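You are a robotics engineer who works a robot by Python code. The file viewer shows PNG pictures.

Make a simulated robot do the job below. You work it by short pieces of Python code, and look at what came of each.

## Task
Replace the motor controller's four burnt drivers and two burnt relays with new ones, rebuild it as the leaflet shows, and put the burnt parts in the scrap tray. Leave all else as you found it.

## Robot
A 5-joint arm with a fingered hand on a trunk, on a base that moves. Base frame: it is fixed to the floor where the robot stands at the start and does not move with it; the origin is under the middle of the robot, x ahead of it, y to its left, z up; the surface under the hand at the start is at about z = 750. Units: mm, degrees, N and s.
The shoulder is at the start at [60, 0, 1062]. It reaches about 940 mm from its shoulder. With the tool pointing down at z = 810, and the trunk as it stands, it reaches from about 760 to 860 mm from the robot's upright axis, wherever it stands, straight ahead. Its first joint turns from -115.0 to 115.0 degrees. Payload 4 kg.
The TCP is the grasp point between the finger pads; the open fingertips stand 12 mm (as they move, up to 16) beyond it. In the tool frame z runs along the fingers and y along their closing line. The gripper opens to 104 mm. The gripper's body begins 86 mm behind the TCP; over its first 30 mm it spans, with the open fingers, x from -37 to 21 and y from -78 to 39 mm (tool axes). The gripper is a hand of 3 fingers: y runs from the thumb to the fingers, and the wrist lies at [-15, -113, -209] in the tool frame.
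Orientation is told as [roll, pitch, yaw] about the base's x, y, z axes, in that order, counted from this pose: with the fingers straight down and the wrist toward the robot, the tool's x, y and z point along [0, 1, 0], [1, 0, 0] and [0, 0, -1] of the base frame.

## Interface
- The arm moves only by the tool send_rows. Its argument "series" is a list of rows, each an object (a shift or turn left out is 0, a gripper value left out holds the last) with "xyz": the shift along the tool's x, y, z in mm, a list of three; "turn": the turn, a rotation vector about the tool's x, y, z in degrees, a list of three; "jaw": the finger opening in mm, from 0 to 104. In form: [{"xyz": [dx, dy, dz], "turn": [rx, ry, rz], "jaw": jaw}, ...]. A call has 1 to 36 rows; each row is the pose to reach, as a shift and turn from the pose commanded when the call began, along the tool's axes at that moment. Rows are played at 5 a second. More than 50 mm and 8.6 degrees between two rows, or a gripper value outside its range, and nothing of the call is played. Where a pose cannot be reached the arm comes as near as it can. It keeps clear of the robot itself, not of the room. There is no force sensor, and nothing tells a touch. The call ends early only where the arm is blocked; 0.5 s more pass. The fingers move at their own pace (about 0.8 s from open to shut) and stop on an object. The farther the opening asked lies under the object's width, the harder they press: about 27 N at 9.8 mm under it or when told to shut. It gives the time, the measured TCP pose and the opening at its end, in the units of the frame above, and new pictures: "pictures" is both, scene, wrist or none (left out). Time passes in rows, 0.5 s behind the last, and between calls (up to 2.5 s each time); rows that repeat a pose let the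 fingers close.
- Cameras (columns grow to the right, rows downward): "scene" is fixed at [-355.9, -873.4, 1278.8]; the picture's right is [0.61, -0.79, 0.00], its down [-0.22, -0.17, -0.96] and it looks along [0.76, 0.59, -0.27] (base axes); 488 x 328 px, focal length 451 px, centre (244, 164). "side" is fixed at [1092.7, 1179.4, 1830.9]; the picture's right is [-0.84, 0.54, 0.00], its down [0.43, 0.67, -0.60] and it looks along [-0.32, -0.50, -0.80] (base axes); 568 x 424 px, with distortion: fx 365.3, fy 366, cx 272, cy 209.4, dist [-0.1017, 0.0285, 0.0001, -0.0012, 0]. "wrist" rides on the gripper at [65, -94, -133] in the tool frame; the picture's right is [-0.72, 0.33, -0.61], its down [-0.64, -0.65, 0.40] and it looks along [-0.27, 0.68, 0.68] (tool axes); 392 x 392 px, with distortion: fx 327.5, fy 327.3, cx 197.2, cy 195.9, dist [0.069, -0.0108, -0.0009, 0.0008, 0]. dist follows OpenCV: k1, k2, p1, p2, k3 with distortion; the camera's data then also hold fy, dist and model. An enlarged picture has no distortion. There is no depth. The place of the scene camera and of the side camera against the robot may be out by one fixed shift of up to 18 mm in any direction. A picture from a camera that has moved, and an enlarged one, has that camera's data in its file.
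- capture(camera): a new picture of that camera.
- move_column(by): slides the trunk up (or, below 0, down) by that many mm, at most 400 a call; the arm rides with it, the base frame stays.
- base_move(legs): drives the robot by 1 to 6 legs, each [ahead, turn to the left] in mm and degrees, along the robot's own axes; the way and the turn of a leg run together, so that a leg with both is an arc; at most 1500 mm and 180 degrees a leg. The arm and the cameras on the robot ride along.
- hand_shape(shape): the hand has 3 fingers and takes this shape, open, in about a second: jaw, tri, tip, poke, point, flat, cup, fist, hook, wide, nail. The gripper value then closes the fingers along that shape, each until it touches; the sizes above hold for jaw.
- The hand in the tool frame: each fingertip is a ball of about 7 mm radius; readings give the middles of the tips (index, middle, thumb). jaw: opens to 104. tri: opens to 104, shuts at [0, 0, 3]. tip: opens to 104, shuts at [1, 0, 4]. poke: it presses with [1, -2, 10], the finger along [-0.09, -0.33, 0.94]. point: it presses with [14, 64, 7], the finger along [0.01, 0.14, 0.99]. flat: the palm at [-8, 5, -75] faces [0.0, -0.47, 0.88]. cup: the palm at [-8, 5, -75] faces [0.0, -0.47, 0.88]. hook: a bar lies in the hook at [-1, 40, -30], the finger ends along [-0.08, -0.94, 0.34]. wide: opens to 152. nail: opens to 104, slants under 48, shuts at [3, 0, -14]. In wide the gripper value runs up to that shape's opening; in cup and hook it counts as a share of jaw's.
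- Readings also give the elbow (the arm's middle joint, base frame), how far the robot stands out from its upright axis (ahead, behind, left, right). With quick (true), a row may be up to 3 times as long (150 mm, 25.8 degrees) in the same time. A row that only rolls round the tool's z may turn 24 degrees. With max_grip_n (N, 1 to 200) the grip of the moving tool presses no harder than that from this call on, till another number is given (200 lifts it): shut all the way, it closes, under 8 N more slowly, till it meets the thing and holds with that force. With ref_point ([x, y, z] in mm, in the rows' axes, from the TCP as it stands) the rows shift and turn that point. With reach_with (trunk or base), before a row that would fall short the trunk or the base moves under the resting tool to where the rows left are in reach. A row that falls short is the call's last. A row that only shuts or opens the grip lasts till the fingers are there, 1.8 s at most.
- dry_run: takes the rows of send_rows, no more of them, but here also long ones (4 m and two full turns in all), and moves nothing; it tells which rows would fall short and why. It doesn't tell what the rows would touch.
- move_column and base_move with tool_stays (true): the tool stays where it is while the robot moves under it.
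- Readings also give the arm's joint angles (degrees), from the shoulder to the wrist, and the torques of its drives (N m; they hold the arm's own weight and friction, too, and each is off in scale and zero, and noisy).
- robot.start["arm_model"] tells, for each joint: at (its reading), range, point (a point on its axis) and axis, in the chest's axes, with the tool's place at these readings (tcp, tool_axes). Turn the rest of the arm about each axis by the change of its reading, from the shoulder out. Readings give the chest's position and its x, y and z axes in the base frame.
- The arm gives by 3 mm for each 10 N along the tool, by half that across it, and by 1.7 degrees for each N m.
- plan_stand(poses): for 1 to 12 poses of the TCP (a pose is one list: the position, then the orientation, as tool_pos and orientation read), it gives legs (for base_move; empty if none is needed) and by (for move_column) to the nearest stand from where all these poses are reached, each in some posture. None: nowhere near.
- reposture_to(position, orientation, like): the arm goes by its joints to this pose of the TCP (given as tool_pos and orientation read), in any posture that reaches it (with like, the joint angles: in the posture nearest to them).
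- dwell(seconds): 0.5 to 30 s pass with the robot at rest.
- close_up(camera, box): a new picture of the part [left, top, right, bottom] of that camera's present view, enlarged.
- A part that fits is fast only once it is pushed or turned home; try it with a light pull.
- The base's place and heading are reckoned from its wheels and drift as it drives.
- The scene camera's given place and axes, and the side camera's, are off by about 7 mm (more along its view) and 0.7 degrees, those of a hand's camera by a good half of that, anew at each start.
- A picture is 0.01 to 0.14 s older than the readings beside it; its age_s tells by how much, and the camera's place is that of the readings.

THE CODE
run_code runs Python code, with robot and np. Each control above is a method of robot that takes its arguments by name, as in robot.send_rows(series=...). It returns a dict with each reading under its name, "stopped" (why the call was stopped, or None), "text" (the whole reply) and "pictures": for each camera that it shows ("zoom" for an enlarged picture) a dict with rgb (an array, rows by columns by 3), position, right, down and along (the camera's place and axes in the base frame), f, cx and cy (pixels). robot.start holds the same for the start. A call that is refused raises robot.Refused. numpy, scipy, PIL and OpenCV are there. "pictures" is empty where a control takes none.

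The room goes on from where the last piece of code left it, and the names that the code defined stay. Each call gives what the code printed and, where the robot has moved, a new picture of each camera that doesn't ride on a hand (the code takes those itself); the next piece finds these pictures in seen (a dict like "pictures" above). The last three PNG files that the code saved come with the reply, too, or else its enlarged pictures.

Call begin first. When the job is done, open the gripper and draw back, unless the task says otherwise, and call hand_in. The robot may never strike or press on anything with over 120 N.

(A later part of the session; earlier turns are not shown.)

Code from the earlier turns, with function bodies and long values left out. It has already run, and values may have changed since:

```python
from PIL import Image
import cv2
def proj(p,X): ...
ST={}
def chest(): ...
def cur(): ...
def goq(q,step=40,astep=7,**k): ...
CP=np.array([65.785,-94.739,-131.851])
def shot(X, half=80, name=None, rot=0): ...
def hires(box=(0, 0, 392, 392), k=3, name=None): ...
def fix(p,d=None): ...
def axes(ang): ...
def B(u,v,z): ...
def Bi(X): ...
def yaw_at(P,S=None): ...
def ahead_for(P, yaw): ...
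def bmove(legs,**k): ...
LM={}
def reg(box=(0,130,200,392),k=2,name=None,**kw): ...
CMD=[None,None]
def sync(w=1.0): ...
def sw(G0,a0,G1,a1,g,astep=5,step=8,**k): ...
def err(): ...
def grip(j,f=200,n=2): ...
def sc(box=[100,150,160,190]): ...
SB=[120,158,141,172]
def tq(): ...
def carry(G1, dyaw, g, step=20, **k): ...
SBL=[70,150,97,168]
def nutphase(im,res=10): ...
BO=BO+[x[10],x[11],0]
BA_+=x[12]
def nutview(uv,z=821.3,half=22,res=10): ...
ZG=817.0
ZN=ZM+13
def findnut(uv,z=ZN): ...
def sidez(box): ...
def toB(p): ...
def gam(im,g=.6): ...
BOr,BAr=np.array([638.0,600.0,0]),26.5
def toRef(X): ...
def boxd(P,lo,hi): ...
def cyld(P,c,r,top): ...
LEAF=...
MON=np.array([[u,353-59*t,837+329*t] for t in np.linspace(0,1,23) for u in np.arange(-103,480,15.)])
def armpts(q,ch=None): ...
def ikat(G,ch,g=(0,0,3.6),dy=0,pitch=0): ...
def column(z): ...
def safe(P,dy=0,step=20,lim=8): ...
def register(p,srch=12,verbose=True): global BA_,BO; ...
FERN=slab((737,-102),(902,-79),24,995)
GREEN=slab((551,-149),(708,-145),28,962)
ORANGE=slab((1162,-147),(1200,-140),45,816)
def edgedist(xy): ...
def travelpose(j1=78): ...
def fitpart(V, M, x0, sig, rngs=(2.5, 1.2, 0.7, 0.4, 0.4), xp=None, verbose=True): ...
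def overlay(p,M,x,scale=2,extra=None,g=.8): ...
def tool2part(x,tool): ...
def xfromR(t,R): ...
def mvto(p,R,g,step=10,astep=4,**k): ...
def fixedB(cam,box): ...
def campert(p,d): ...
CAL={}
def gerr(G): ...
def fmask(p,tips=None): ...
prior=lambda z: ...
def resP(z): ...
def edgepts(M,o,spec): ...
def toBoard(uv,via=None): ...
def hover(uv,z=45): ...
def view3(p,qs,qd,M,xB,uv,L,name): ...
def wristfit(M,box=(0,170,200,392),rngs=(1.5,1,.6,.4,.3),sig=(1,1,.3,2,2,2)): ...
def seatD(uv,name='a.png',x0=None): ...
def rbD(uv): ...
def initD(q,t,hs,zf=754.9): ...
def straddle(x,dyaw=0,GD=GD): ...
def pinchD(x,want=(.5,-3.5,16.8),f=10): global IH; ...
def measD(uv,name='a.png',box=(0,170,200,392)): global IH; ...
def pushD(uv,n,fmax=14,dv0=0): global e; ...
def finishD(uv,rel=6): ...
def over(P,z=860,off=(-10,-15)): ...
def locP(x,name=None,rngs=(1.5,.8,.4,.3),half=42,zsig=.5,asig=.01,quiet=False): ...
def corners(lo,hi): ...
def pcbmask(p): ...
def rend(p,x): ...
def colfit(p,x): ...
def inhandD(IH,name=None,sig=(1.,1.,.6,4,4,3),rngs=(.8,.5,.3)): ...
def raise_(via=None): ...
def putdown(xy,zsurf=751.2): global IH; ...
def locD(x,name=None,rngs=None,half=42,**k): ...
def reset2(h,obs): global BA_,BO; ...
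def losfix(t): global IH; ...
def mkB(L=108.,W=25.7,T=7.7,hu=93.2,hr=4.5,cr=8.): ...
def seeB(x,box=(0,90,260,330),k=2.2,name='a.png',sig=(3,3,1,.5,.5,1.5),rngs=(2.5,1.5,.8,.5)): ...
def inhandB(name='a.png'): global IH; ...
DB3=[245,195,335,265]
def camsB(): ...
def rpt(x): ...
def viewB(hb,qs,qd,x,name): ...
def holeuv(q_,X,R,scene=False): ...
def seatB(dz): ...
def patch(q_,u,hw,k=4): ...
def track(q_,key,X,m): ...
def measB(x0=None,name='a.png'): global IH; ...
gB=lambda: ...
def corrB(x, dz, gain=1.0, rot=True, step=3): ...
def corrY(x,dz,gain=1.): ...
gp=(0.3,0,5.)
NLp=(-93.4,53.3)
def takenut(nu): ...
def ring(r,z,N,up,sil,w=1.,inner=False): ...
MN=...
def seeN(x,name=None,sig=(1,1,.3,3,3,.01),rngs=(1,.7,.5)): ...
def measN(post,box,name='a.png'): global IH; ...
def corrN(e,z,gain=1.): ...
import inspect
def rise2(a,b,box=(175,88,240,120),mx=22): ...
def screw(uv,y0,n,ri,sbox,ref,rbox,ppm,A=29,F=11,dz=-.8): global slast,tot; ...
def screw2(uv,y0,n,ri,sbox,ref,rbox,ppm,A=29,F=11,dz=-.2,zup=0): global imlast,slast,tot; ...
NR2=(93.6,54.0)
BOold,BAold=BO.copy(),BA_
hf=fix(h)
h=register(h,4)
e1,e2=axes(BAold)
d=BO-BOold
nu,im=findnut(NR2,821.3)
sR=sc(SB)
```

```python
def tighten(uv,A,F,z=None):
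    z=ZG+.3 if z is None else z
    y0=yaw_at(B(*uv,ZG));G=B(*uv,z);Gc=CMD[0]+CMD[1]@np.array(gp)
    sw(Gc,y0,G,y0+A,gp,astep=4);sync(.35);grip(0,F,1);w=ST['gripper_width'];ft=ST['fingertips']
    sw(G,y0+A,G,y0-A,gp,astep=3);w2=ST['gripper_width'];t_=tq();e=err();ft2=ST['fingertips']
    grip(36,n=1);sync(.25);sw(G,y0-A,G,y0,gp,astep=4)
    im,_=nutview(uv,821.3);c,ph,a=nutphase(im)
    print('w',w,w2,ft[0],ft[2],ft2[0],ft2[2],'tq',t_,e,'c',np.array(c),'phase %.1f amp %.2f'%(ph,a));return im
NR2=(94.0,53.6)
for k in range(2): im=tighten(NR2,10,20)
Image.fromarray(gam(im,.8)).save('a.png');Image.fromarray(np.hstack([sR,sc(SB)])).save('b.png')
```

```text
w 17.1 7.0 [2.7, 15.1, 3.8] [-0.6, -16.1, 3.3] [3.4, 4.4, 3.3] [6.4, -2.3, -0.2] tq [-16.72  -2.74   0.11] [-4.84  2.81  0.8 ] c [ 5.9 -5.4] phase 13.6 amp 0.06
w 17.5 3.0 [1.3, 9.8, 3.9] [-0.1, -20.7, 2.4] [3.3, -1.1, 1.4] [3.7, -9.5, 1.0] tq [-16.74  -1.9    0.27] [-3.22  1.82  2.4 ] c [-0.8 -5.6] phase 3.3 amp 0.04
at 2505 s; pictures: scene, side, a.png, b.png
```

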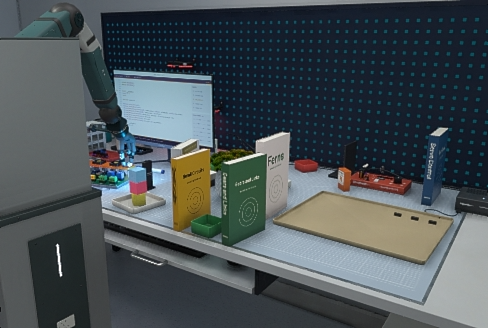

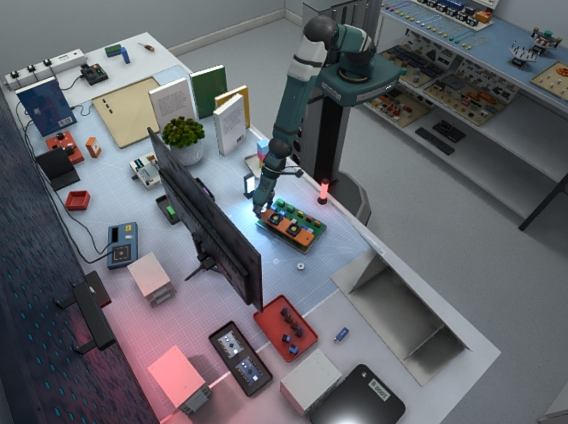

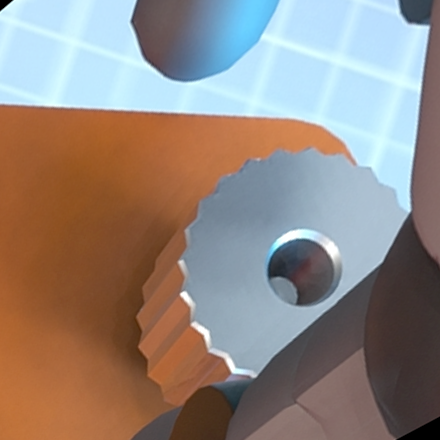

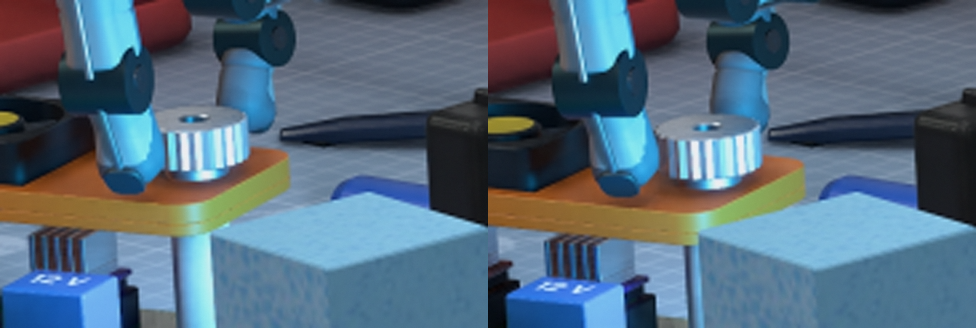

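```python
sync();mvto(CMD[0]+[0,0,30],CMD[1],gp,8)
print(safe(B(70,-10,865)))
h=hires((0,0,392,392),2,'a.png')
Image.fromarray(sidez(DB3)).save('b.png')
```

```text
{}
at 2508 s; pictures: scene, side, a.png, b.png
```

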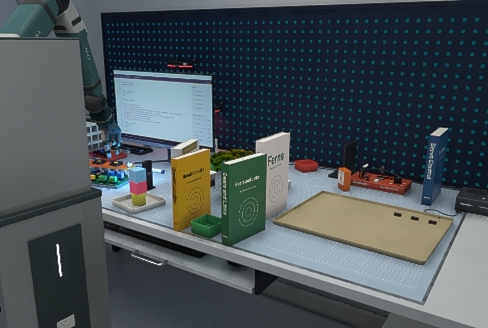

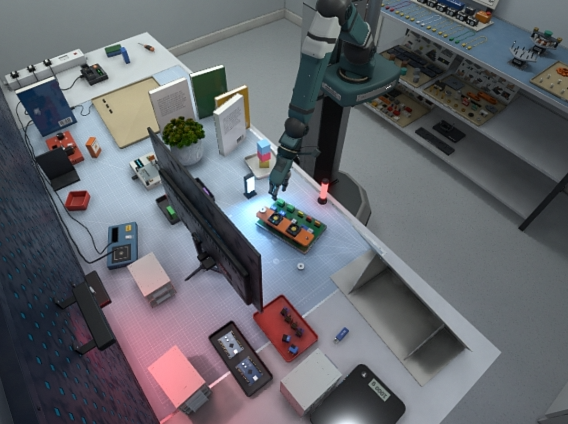

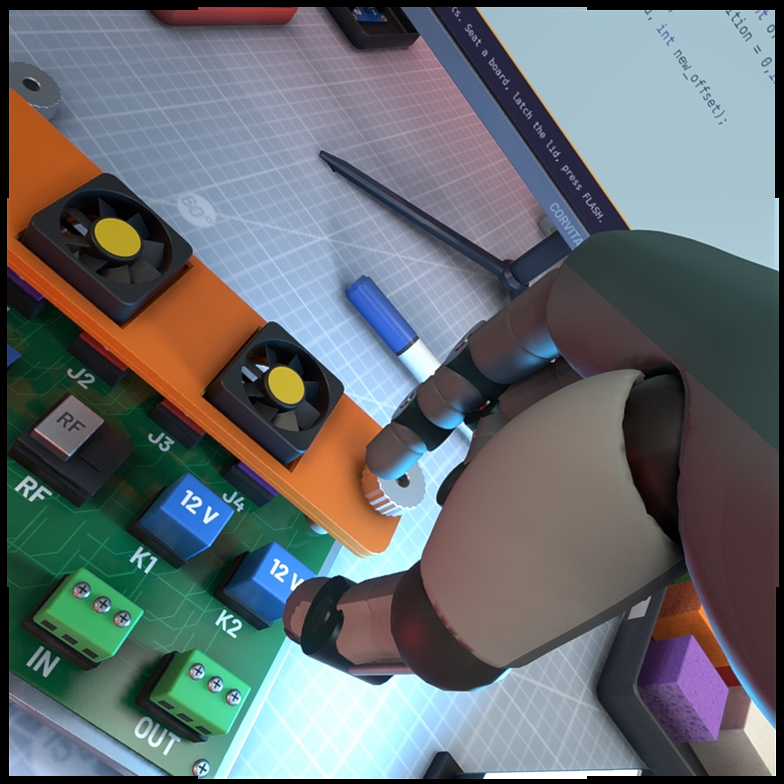

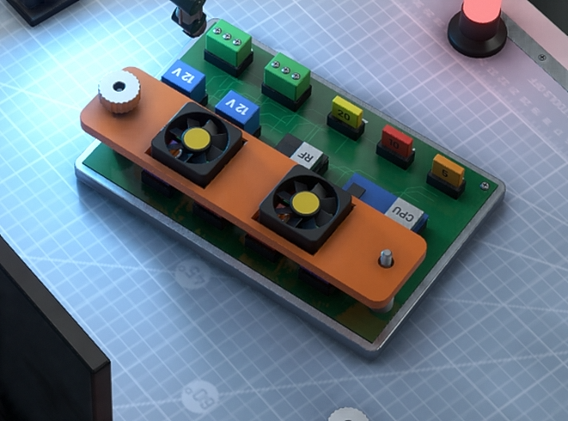

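```python
hf=fix(h)
reset2(hf,[('J2',(80,378)),('OUT',(156,738))])
h=register(h,8);h=register(h,4)
e1,e2=axes(BAold);d=BO-BOold;print('shift in old board axes',d@e1,d@e2,'turn',BA_-BAold)
NR2=(93.6,53.7)
print(safe(B(*NR2,850)));carry(B(*NR2,833),0,gp,8)
h=register(hires((0,150,220,392),2.2),4,verbose=True,nmin=2)
nu,im=findnut(NR2,821.3);print(nu,nutphase(im))
Image.fromarray(gam(im,.8)).save('a.png')
```

```text
len 129.34933320276528 129.68850265760463 ang 35.11773502198827 37.3076201002554
[496.53 675.77  -0.12]
reg n=11 err med 0.02 max 0.11 BO [496.62 676.32   0.54] ang 34.56 tilt [-0.    0.03] TCP [ 65.99  -7.35 870.16] ori [ 0.12 -0.48  1.84]
reg n=11 err med 0.02 max 0.11 BO [496.61 676.32   0.54] ang 34.56 tilt [0.   0.01] TCP [ 66.    -7.35 870.16] ori [ 0.12 -0.47  1.84]
shift in old board axes 7.216620633989459 -4.896490974997409 turn -4.352225988735327
{}
reg n=2 err med 0.01 max 0.01 BO [496.08 676.56  -1.03] ang 34.52 tilt [0.   0.01] TCP [ 94.64  53.51 840.13] ori [ 0.01  0.11 -1.12]
[93.6 53.3] ((np.float64(0.0), np.float64(-0.4)), np.float64(6.180217122825309), np.float64(0.3065509317215462))
at 2510 s; pictures: scene, side, a.png
```

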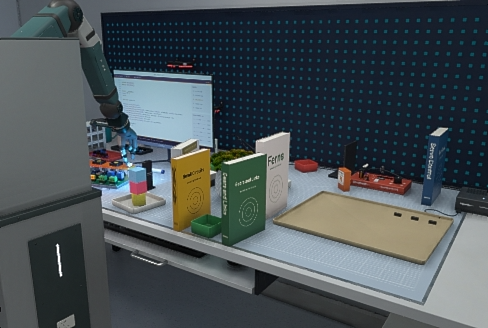

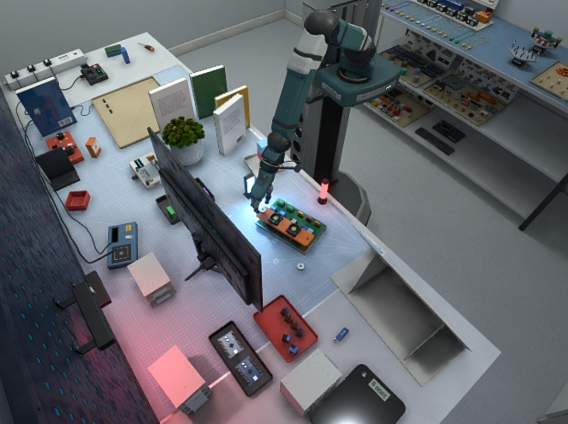

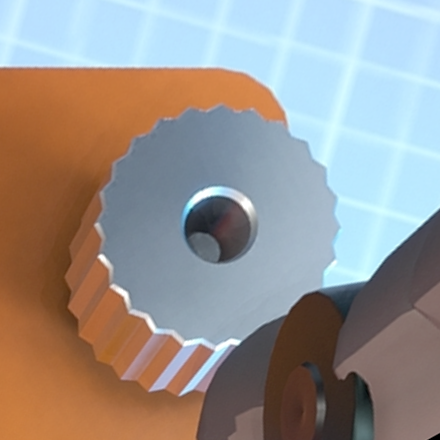

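```python
print(safe(B(70,0,880)));h=register(hires((0,130,200,392),2),6)
def Mof(a): e1,e2=axes(a);return np.array([e1,e2,[0,0,1]])
Mo,Mn=Mof(BAold),Mof(BA_);TR=Mn@Mo.T;Tt=Mn@(np.r_[BOold[:2],0]-np.r_[BO[:2],0])
o2n=lambda X:np.array(X)@TR.T+Tt
nutL=o2n([-104,137.5,764.2])[:2];print(nutL,TR,Tt)
def fixedN(cam,box):
    p=campert(fixedB(cam,box),CAL[cam]);q=dict(p)
    q.update(position=o2n(p['position']),right=TR@p['right'],down=TR@p['down'],along=TR@p['along']);return q
print(ahead_for(B(*NLp,817),BA_),ahead_for(B(*NLp,817),BAold),ahead_for(B(*nutL,764),BA_),ST['robot x, y, heading'],edgedist(),chest())
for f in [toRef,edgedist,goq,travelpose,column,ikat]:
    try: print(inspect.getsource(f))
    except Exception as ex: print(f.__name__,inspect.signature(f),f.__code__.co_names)
```

```text
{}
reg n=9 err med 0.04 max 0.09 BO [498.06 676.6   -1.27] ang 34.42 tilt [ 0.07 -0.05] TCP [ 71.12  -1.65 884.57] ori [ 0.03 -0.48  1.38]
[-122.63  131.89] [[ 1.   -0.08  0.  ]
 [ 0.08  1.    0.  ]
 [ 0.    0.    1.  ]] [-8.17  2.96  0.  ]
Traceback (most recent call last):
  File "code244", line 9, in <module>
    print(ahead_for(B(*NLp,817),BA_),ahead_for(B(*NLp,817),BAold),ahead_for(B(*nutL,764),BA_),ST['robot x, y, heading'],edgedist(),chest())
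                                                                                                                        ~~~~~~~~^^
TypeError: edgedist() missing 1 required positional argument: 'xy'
at 2511 s; pictures: scene, side, 3995_zoom.png, 3996_zoom.png, 3997_zoom.png
```

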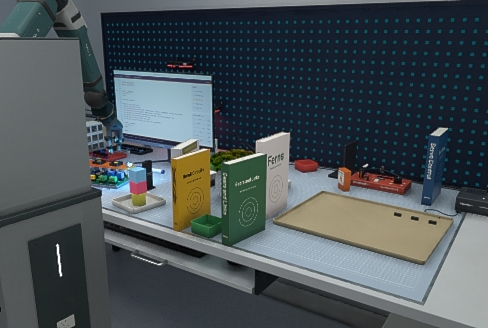

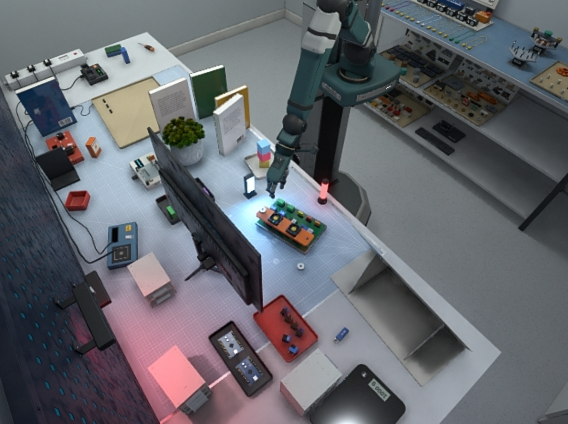

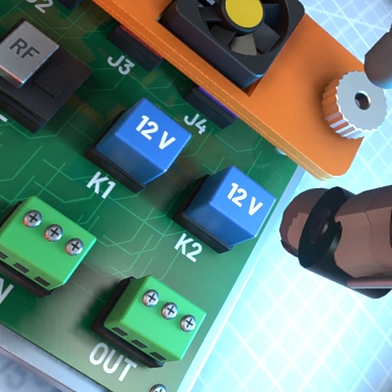

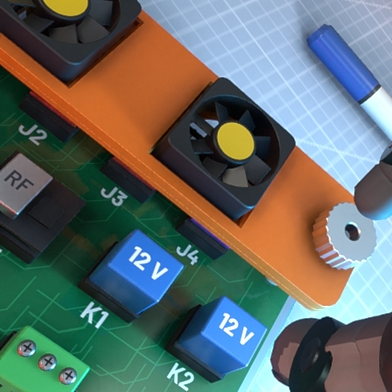

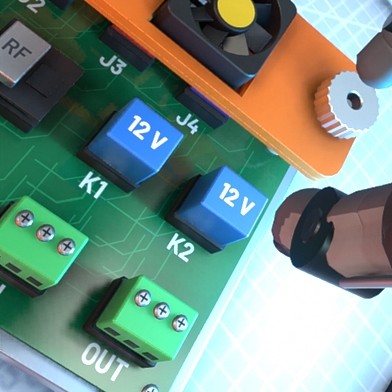

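```python
print(ahead_for(B(*NLp,817),BA_),ahead_for(B(*NLp,817),BAold),ahead_for(B(*nutL,764),BA_),ST['robot x, y, heading'],chest())
```

```text
(np.float64(188.22696373003424), np.float64(531.5860900955612)) (np.float64(142.3707586928231), np.float64(550.2263880482625)) (np.float64(219.3544661447771), np.float64(599.4424735908551)) [122.5, 230.6, 104.3] (array([ 120.6,  230.4, 1158.3]), array([[-0.24, -0.97, -0.  ],
       [ 0.97, -0.24, -0.  ],
       [-0.  , -0.  ,  1.  ]]))
at 2511 s; pictures: none, as the robot has not moved
```

```python
n2o=lambda X:(np.array(X)-Tt)@TR
def toRef(X):
    b=n2o(Bi(X));e1,e2=axes(BAr);return BOr+b[...,0:1]*e1+b[...,1:2]*e2+b[...,2:3]*np.array([0,0,1.])
def clear(q,ch=None):
    P,r=armpts(q,ch);X=toRef(P);b=n2o(Bi(P));dm=lambda A,C:np.linalg.norm(A[:,None]-C,axis=2).min(1)
    D=dict(leaf=dm(X,LEAF),mon=dm(b,MON),lamp=cyld(X,[484,565],15,875),light=cyld(X,[692,385],30,860),blocks=cyld(X,[565,295],35,875),books=boxd(X,[490,-60,700],[760,200,975]),plant=cyld(X,[810,90],110,985),fern=dm(X,FERN),green=dm(X,GREEN),orange=dm(X,ORANGE))
    return {k:int((d-r).min()) for k,d in D.items() if (d-r).min()<70}
xy=np.array(ST['robot x, y, heading'][:2]);hd=np.radians(ST['robot x, y, heading'][2]);t=np.array([np.cos(hd),np.sin(hd)])
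print(edgedist(xy),edgedist(xy+150*t))
print(safe(B(70,-10,900)))
q=np.array(ST['joint angles']);ch=chest()
for s in (0,50,100,150):
    c2=(ch[0]+np.r_[s*t,0],ch[1]);print(s,clear(q,c2),Bi(cur()[0]+np.r_[s*t,0]))
c2=(ch[0]+np.r_[150*t,0],ch[1])
for G_,dy in [(B(*nutL,760),0),(B(*nutL,800),0),(B(*nutL,870),0),(B(*NLp,817),29),(B(*NLp,817),-29)]:
    q_,e_=ikat(G_,c2,gp,dy);print(q_,e_,clear(q_,c2))
```

```text
287.56154128372225 273.55290431134966
{}
0 {} [ 71.52 -11.14 905.27]
50 {} [ 24.57   6.06 905.27]
100 {} [-22.38  23.26 905.27]
150 {} [-69.32  40.46 905.27]
[ 63.81  64.13   0.    89.14   0.   -10.26  -0.04] 0.006120568679564205 {'leaf': 46}
[63.81 58.44  0.   92.32  0.   -7.76 -0.04] 0.006359170020738557 {'leaf': 41}
[63.81 49.09  0.   96.    0.   -2.08 -0.04] 0.006776715637982063 {'leaf': 49}
[ 63.48  49.44   0.   114.58   0.   -26.28 -33.99] 0.0017649063823196912 {}
[ 68.    50.55   0.   116.63   0.   -29.64  34.6 ] 0.0019422098465930386 {}
at 2512 s; pictures: scene, side
```

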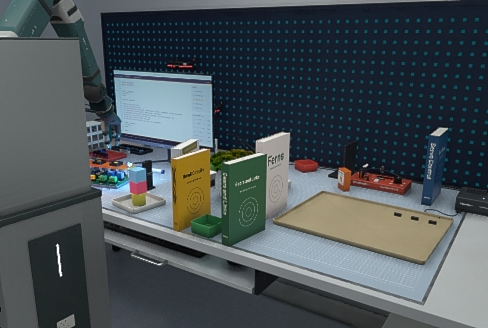

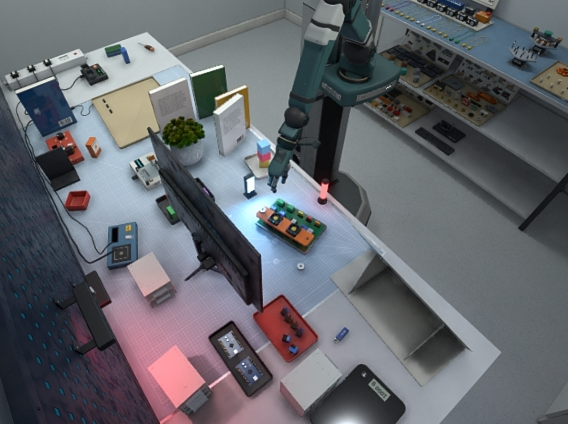

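```python
bmove([[145,0]]);sync();print(ST['robot x, y, heading'],edgedist(ST['robot x, y, heading'][:2]))
print(safe(B(-20,0,875)))
h=reg(name='a.png');h=reg(srch=4)
Image.fromarray(sc(SBL)).save('b.png')
```

```text
[83.2, 373.4, 104.0] 276.5305550914949
{}
reg n=11 err med 0.02 max 0.11 BO [496.42 679.06   0.99] ang 34.49 tilt [-0.09 -0.07] TCP [-16.85   0.27 880.01] ori [ 0.09 -0.02 -4.49]
reg n=11 err med 0.02 max 0.10 BO [496.42 679.05   1.  ] ang 34.49 tilt [-0.09 -0.08] TCP [-16.86   0.27 880.  ] ori [ 0.08 -0.02 -4.49]
at 2515 s; pictures: scene, side, a.png, b.png
```

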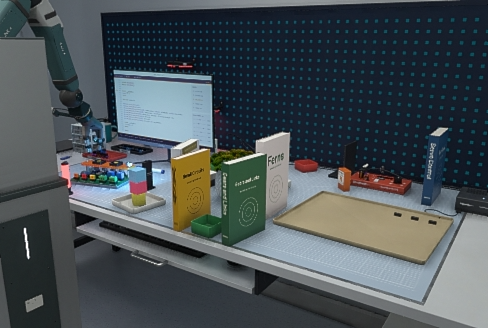

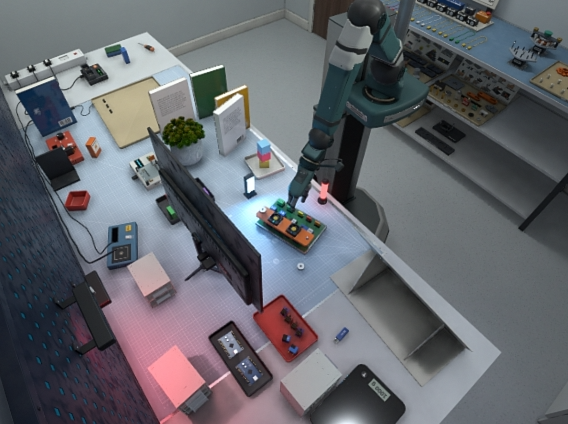

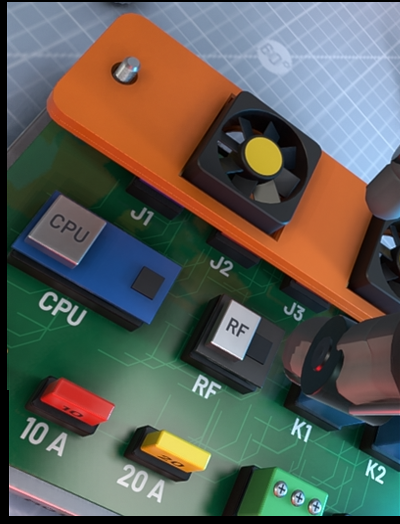

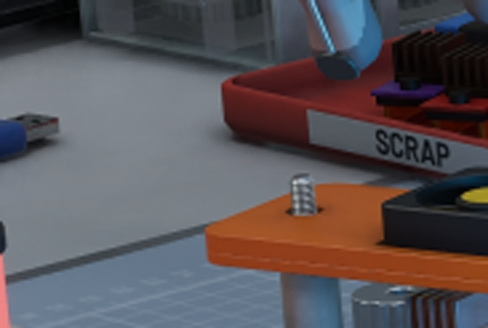

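```python
print(safe(B(*NLp,850)))
h=register(hires((0,150,220,392),2.2),4,nmin=2)
def drawpts(p,pts,k=2,g=.8):
    im=cv2.resize(gam(np.asarray(p['rgb']),g),None,fx=k,fy=k,interpolation=cv2.INTER_CUBIC)
    for X in pts:
        for u,v in proj(p,X): cv2.circle(im,(int(round((u+.5)*k-.5)),int(round((v+.5)*k-.5))),1,(0,255,0),-1)
    return im
ci=lambda c,r,z:np.array([[c[0]+r*np.cos(a),c[1]+r*np.sin(a),z] for a in np.linspace(0,6.283,30)])
p=shot(B(*NLp,812),40);p['tool']=h['tool'];p=toB(fix(p))
NBL=[76,155,97,169];qs=fixedN('scene',NBL)
ex=[ci(NLp,2.9,816.6),ci(NLp,2.9,808.4)]
Image.fromarray(np.hstack([drawpts(p,ex)[:656],drawpts(qs,ex)[:656]])).save('a.png')
```

```text
{}
reg n=3 err med 0.02 max 0.03 BO [495.73 679.27  -0.97] ang 34.57 tilt [-0.04 -0.06] TCP [-91.52  54.05 857.17] ori [-0.16  0.18  4.03]
at 2516 s; pictures: scene, side, a.png
```

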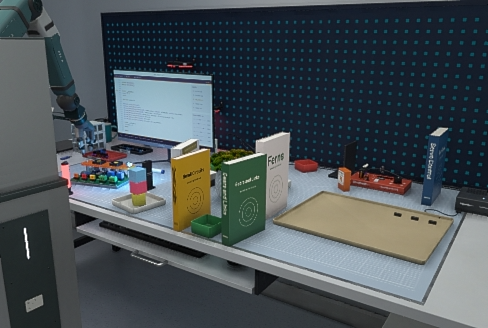

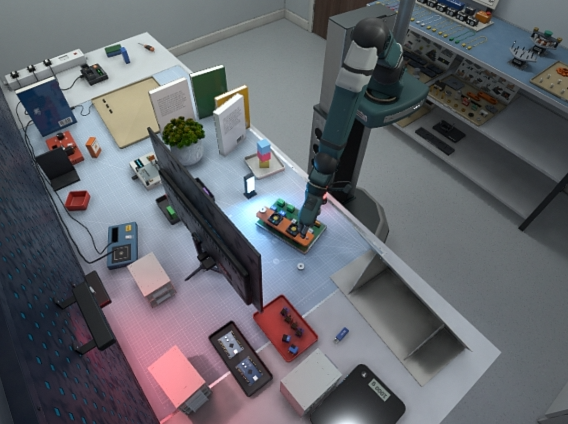

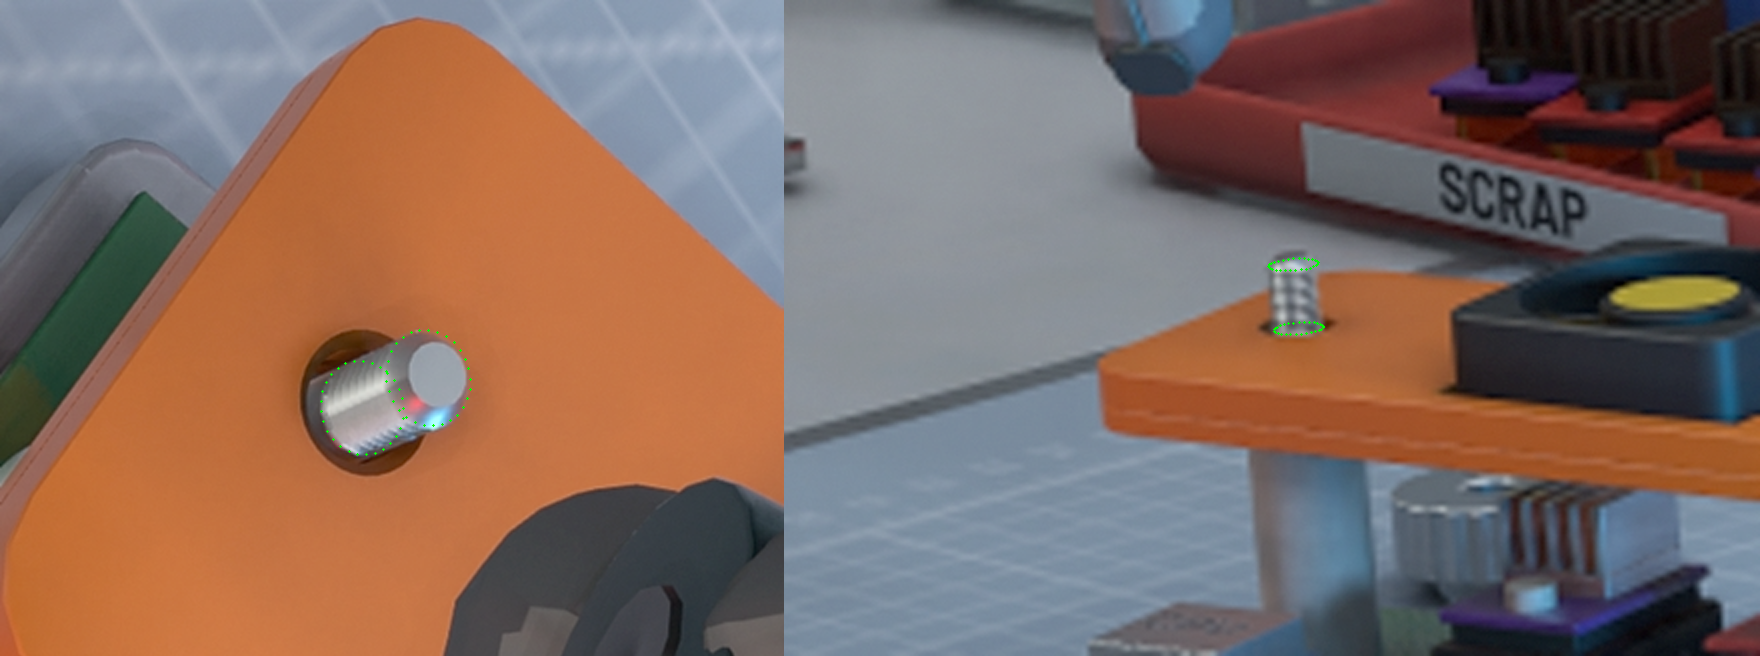

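```python
grip(36,8,2)
print(safe(B(*NLp,870)));print(safe(B(*nutL,870)));print(safe(B(*nutL,802)))
nu,im=findnut(nutL);print(nu)
Image.fromarray(gam(im,.8)).save('a.png')
Image.fromarray(np.hstack([cv2.resize(sc([60,120,120,180]),(630,424)),sidez([270,205,340,285])[:424]])).save('b.png')
```

```text
{}
{'leaf': 49}
{'leaf': 41}
[-123.63  130.69]
Traceback (most recent call last):
  File "code249", line 5, in <module>
    Image.fromarray(np.hstack([cv2.resize(sc([60,120,120,180]),(630,424)),sidez([270,205,340,285])[:424]])).save('b.png')
                    ~~~~~~~~~^^^^^^^^^^^^^^^^^^^^^^^^^^^^^^^^^^^^^^^^^^^^^^^^^^^^^^^^^^^^^^^^^^^^^^^^^^^^^
ValueError: all the input array dimensions except for the concatenation axis must match exactly, but along dimension 0, the array at index 0 has size 424 and the array at index 1 has size 421
at 2520 s; pictures: scene, side, a.png
```

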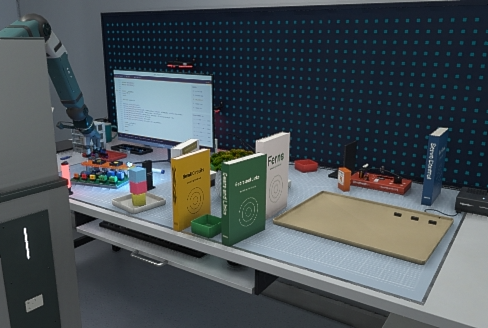

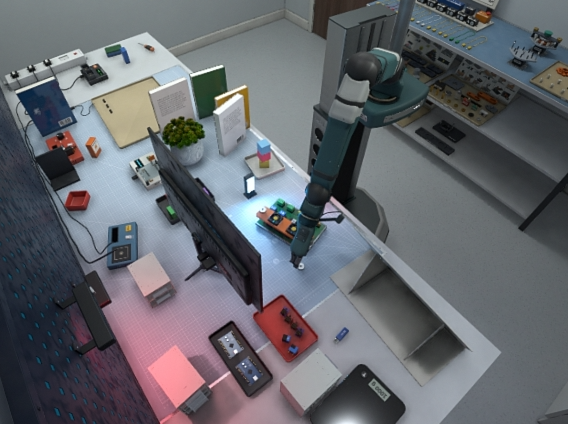

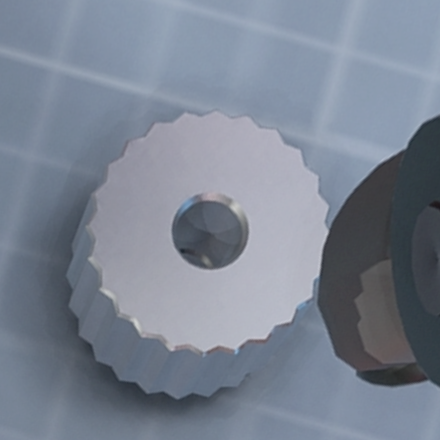

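```python
nu=takenut(nu)
def two(a,b,name='b.png',H=500):
    f=lambda x:cv2.resize(np.asarray(x),(int(x.shape[1]*H/x.shape[0]),H),interpolation=cv2.INTER_CUBIC)
    Image.fromarray(np.hstack([f(a),f(b)])).save(name)
two(sc([60,130,120,185]),sidez([270,215,340,285]))
```

```text
[-123.63  129.79] [-0.65  0.39  0.43]
[-124.33  130.19] [-0.14 -0.3  -0.97] [-0.3  -0.16 -0.03] [[0.0, 24.1, 4.0], [-9.4, -4.2, -47.0], [0.3, -26.1, 2.9]]
at 2523 s; pictures: scene, side, a.png, b.png
```

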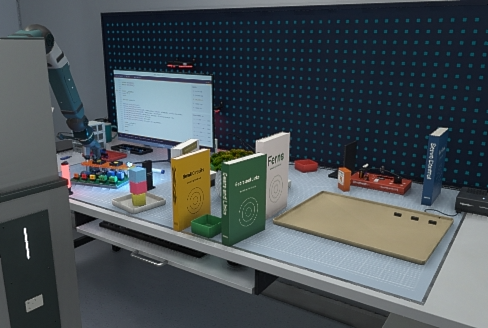

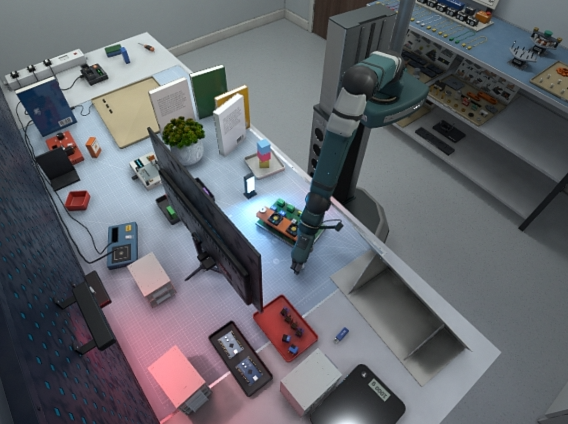

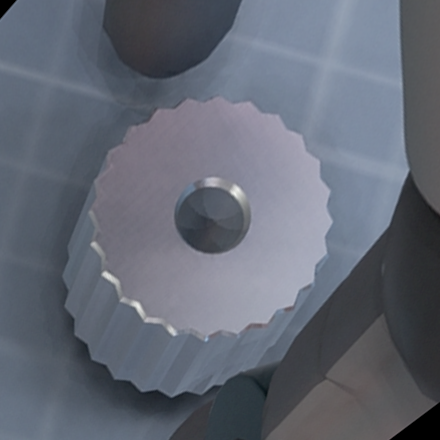

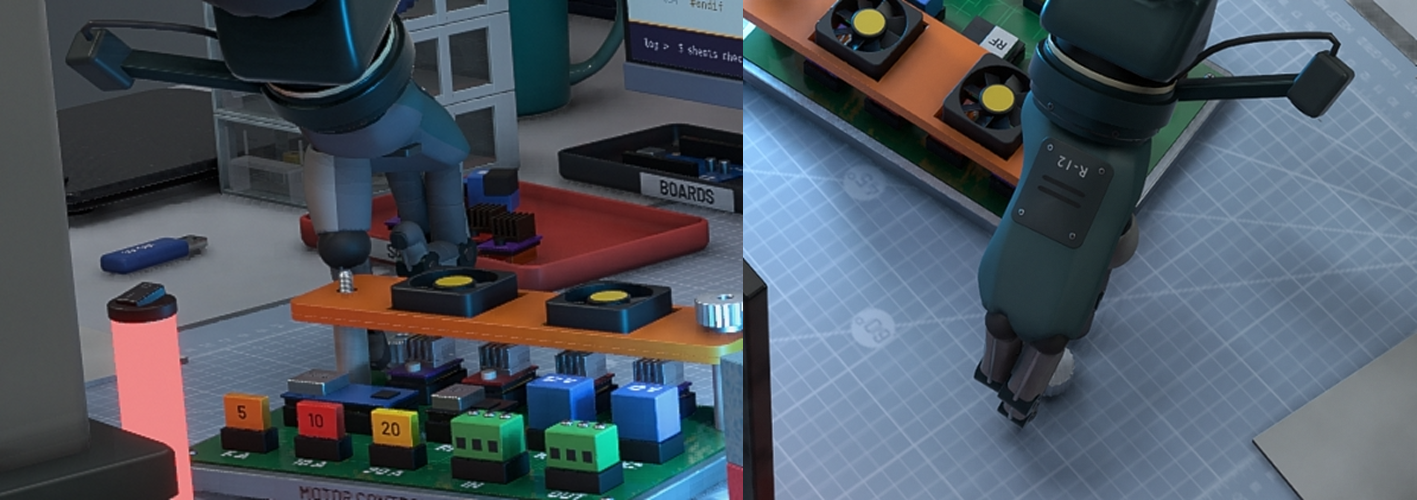

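```python
xn=np.r_[B(*nu,ZN),0,0,BA_];xn=seeN(xn)
grip(0,8,4);print(ST['gripper_width'],ST['fingertips'])
xn=seeN(xn);IH=tool2part(xn,cur())
G0=CMD[0]+CMD[1]@np.array(gp);carry(G0+[0,0,24],0,gp,6)
P_,R_=cur();x=xfromR(P_+R_@IH[0],R_@IH[1]);x=seeN(x,'a.png');IH=tool2part(x,cur());print(ST['gripper_width'])
```

```text
nut [-124.28  130.49  764.27] [1.04 0.01] in tool [ 0.07 -0.    1.7 ]
21.9 [[1.2, 15.7, 3.9], [-9.3, -3.0, -55.2], [0.0, -18.2, 2.8]]
  nut [-124.44  130.36  764.27] [1.2  1.09] in tool [ 0.25 -0.11  1.6 ]
  nut [-123.62  129.64  788.19] [0.91 1.99] in tool [0.   0.04 1.57]
21.9
at 2526 s; pictures: scene, side, a.png
```

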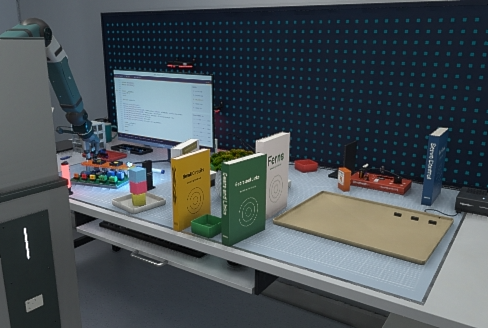

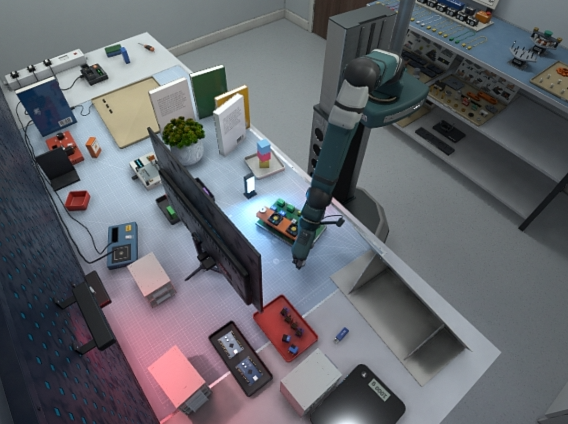

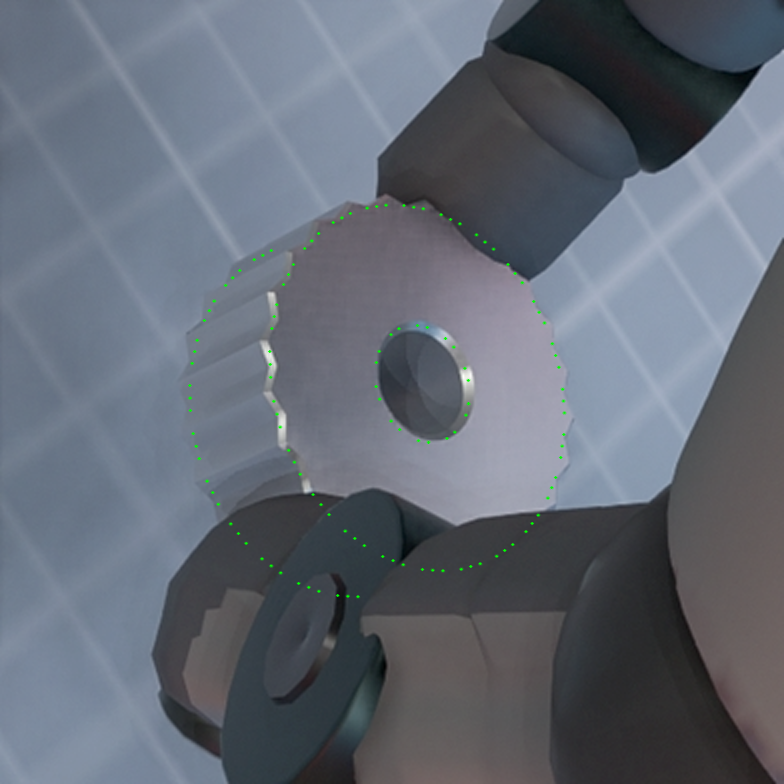

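```python
def measN(post,box,name='a.png'):
    global IH
    h=register(hires((0,150,220,392),2.2),4,verbose=False,nmin=2);P_,R_=h['tool']
    x=xfromR(P_+R_@IH[0],R_@IH[1]);p=shot(x[:3]+[0,0,-8],56);p['tool']=(P_,R_);p=toB(fmask(fix(p)));xB=np.r_[Bi(x[:3]),x[3],x[4],90.]
    xB=fitpart([p],MN,xB,(1,1,.1,2,2,.01),rngs=(1,.7,.5),verbose=False);IH=tool2part(np.r_[B(*xB[:3]),xB[3],xB[4],BA_],(P_,R_))
    qs=fixedN('scene',box);ci=lambda r,z:np.array([[post[0]+r*np.cos(a),post[1]+r*np.sin(a),z] for a in np.linspace(0,6.283,30)])
    ex=[ci(2.9,816.6),ci(2.9,808.4)];a=overlay(p,MN,xB,extra=ex,g=.7);b=overlay(qs,MN,xB,2,extra=ex,g=.7)
    if name:Image.fromarray(np.hstack([a[:656],b[:,150:830]])).save(name)
    e=xB[:3]-[post[0],post[1],817.4+13];print('  nut bottom rel. post top',e,'tilt',xB[3:5],'reg',h['ok'],'tq',tq(),'w',ST['gripper_width']);return e
NBL=[76,152,97,166]
print(safe(B(*nu,850),0,12));print(safe(B(*NLp,850),0,12));carry(B(*NLp,838),0,gp,6)
e=measN(NLp,NBL)
```

```text
{'leaf': 40}
{'leaf': 56}
  nut bottom rel. post top [ 1.05  0.28 11.64] tilt [1.05 1.66] reg True tq [-16.41  -4.19  -0.58] w 20.7
at 2531 s; pictures: scene, side, a.png
```

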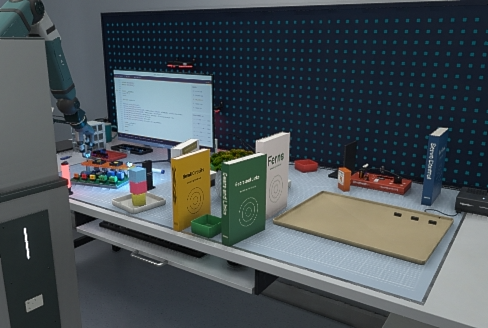

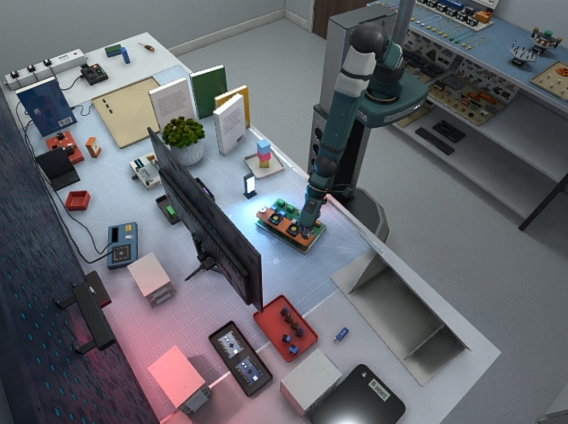

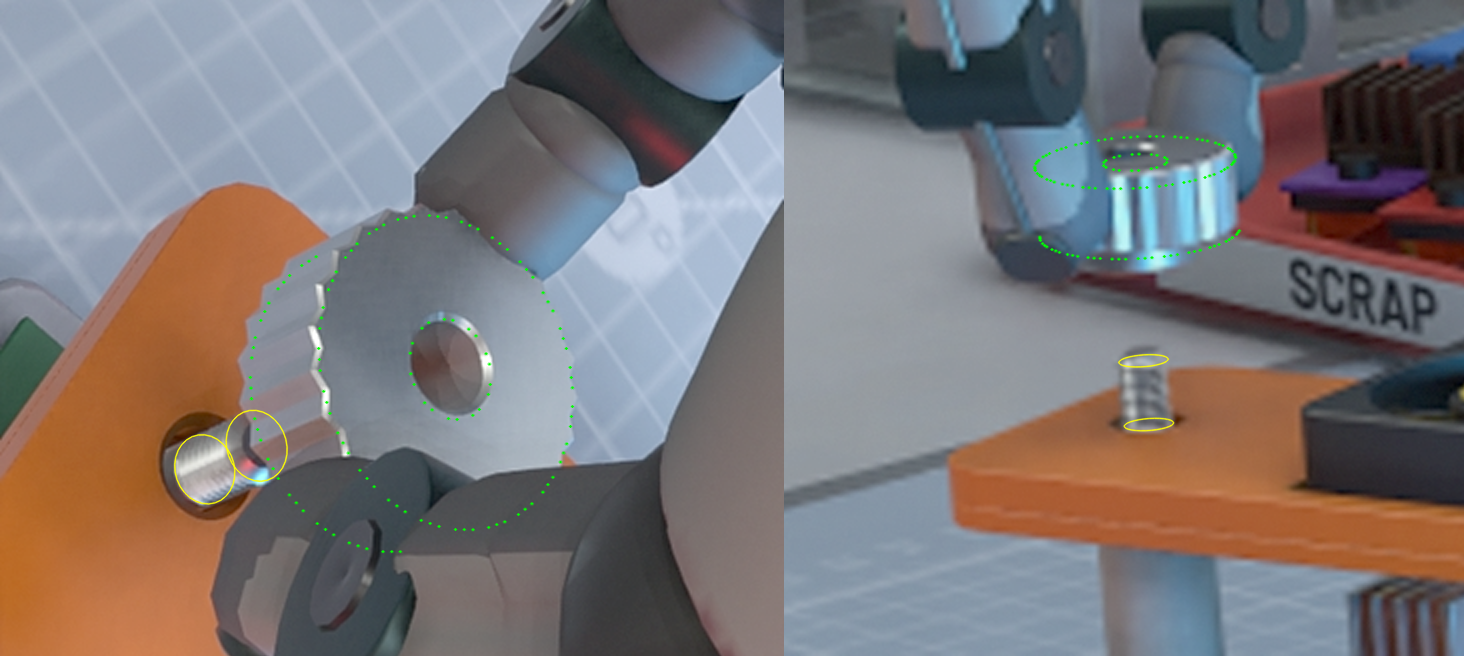

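```python
P_,R_=cur();cp=np.array(CP);d=cp-IH[0];IH=(IH[0]+d*(1.1/abs(d[2])),IH[1]);print(IH[0])
e=measN(NLp,NBL,None)
corrN(e,3.5,.9);e=measN(NLp,NBL)
```

```text
[ 0.71 -0.94  0.47]
  nut bottom rel. post top [ 0.59 -0.43 12.67] tilt [1.04 1.98] reg True tq [-16.41  -4.19  -0.58] w 20.7
  nut bottom rel. post top [-0.14 -0.5   3.1 ] tilt [1.05 2.19] reg True tq [-17.12  -4.13  -0.58] w 20.7
at 2532 s; pictures: scene, side, a.png
```

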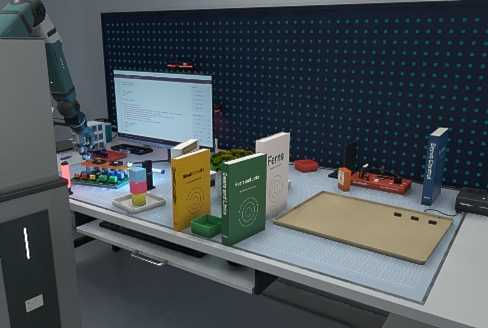

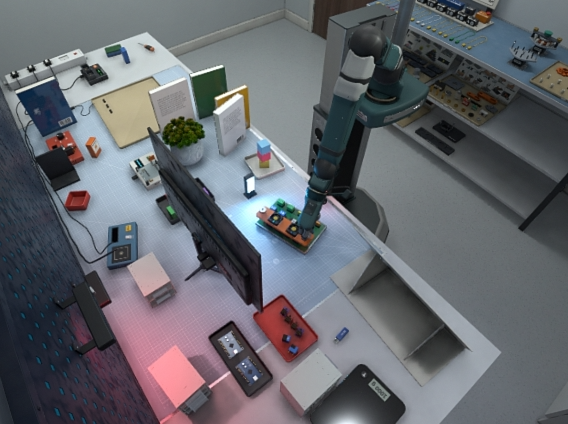

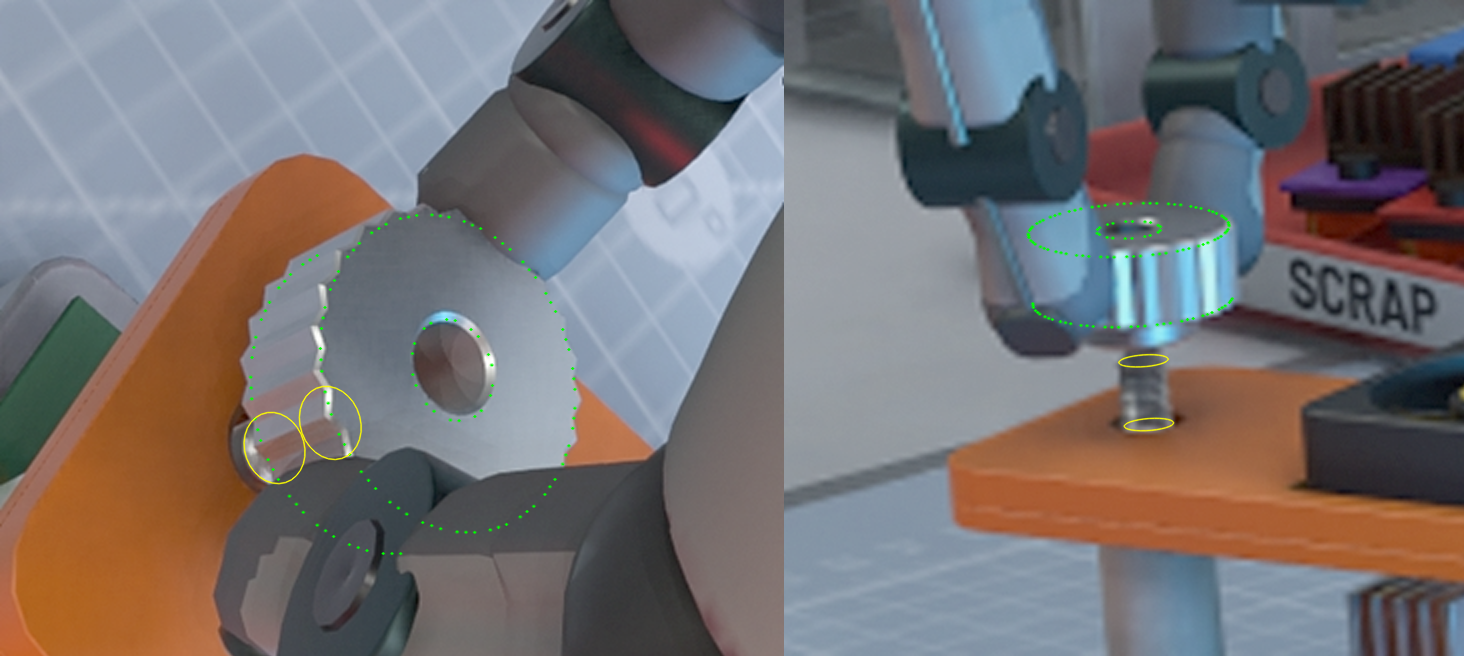

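```python
corrN(e,1.0,.6);e=measN(NLp,NBL,None);t0=tq()
corrN(e,0.0,.5)
for k in range(9):
    mvto(CMD[0]+[0,0,-1.0],CMD[1],gp,3)
    G_=cur()[0]+cur()[1]@np.array(gp)
    print(k,Bi(G_).round(2),(tq()-t0).round(2),err())
    if tq()[0]-t0[0]>1.5:break
e=measN(NLp,NBL)
```

```text
nut bottom rel. post top [-0.05 -0.18  1.04] tilt [1.07 2.56] reg True tq [-16.97  -3.91  -0.6 ] w 20.7
0 [-94.77  54.15 825.11] [ 0.15 -0.24  0.01] [-1.43 -0.11  1.08]
1 [-92.97  54.49 823.21] [-0.5  -0.13  0.  ] [0.38 0.23 0.18]
2 [-93.1   54.46 823.21] [ 0.29 -0.34  0.  ] [0.24 0.2  1.18]
3 [-92.8   53.65 821.21] [0.05 0.03 0.08] [ 0.53 -0.61  0.18]
4 [-94.2   54.28 821.31] [-0.06  0.59  0.27] [-0.87 -0.01  1.28]
5 [-94.01  54.02 821.01] [1.44 1.66 0.48] [-0.68 -0.26  1.98]
6 [-93.6   55.68 821.21] [1.9  1.18 0.6 ] [-0.27  1.4   3.18]
  nut bottom rel. post top [-0.03  0.11 -5.26] tilt [0.62 2.91] reg True tq [-15.07  -2.73   0.  ] w 18.6
at 2536 s; pictures: scene, side, a.png
```

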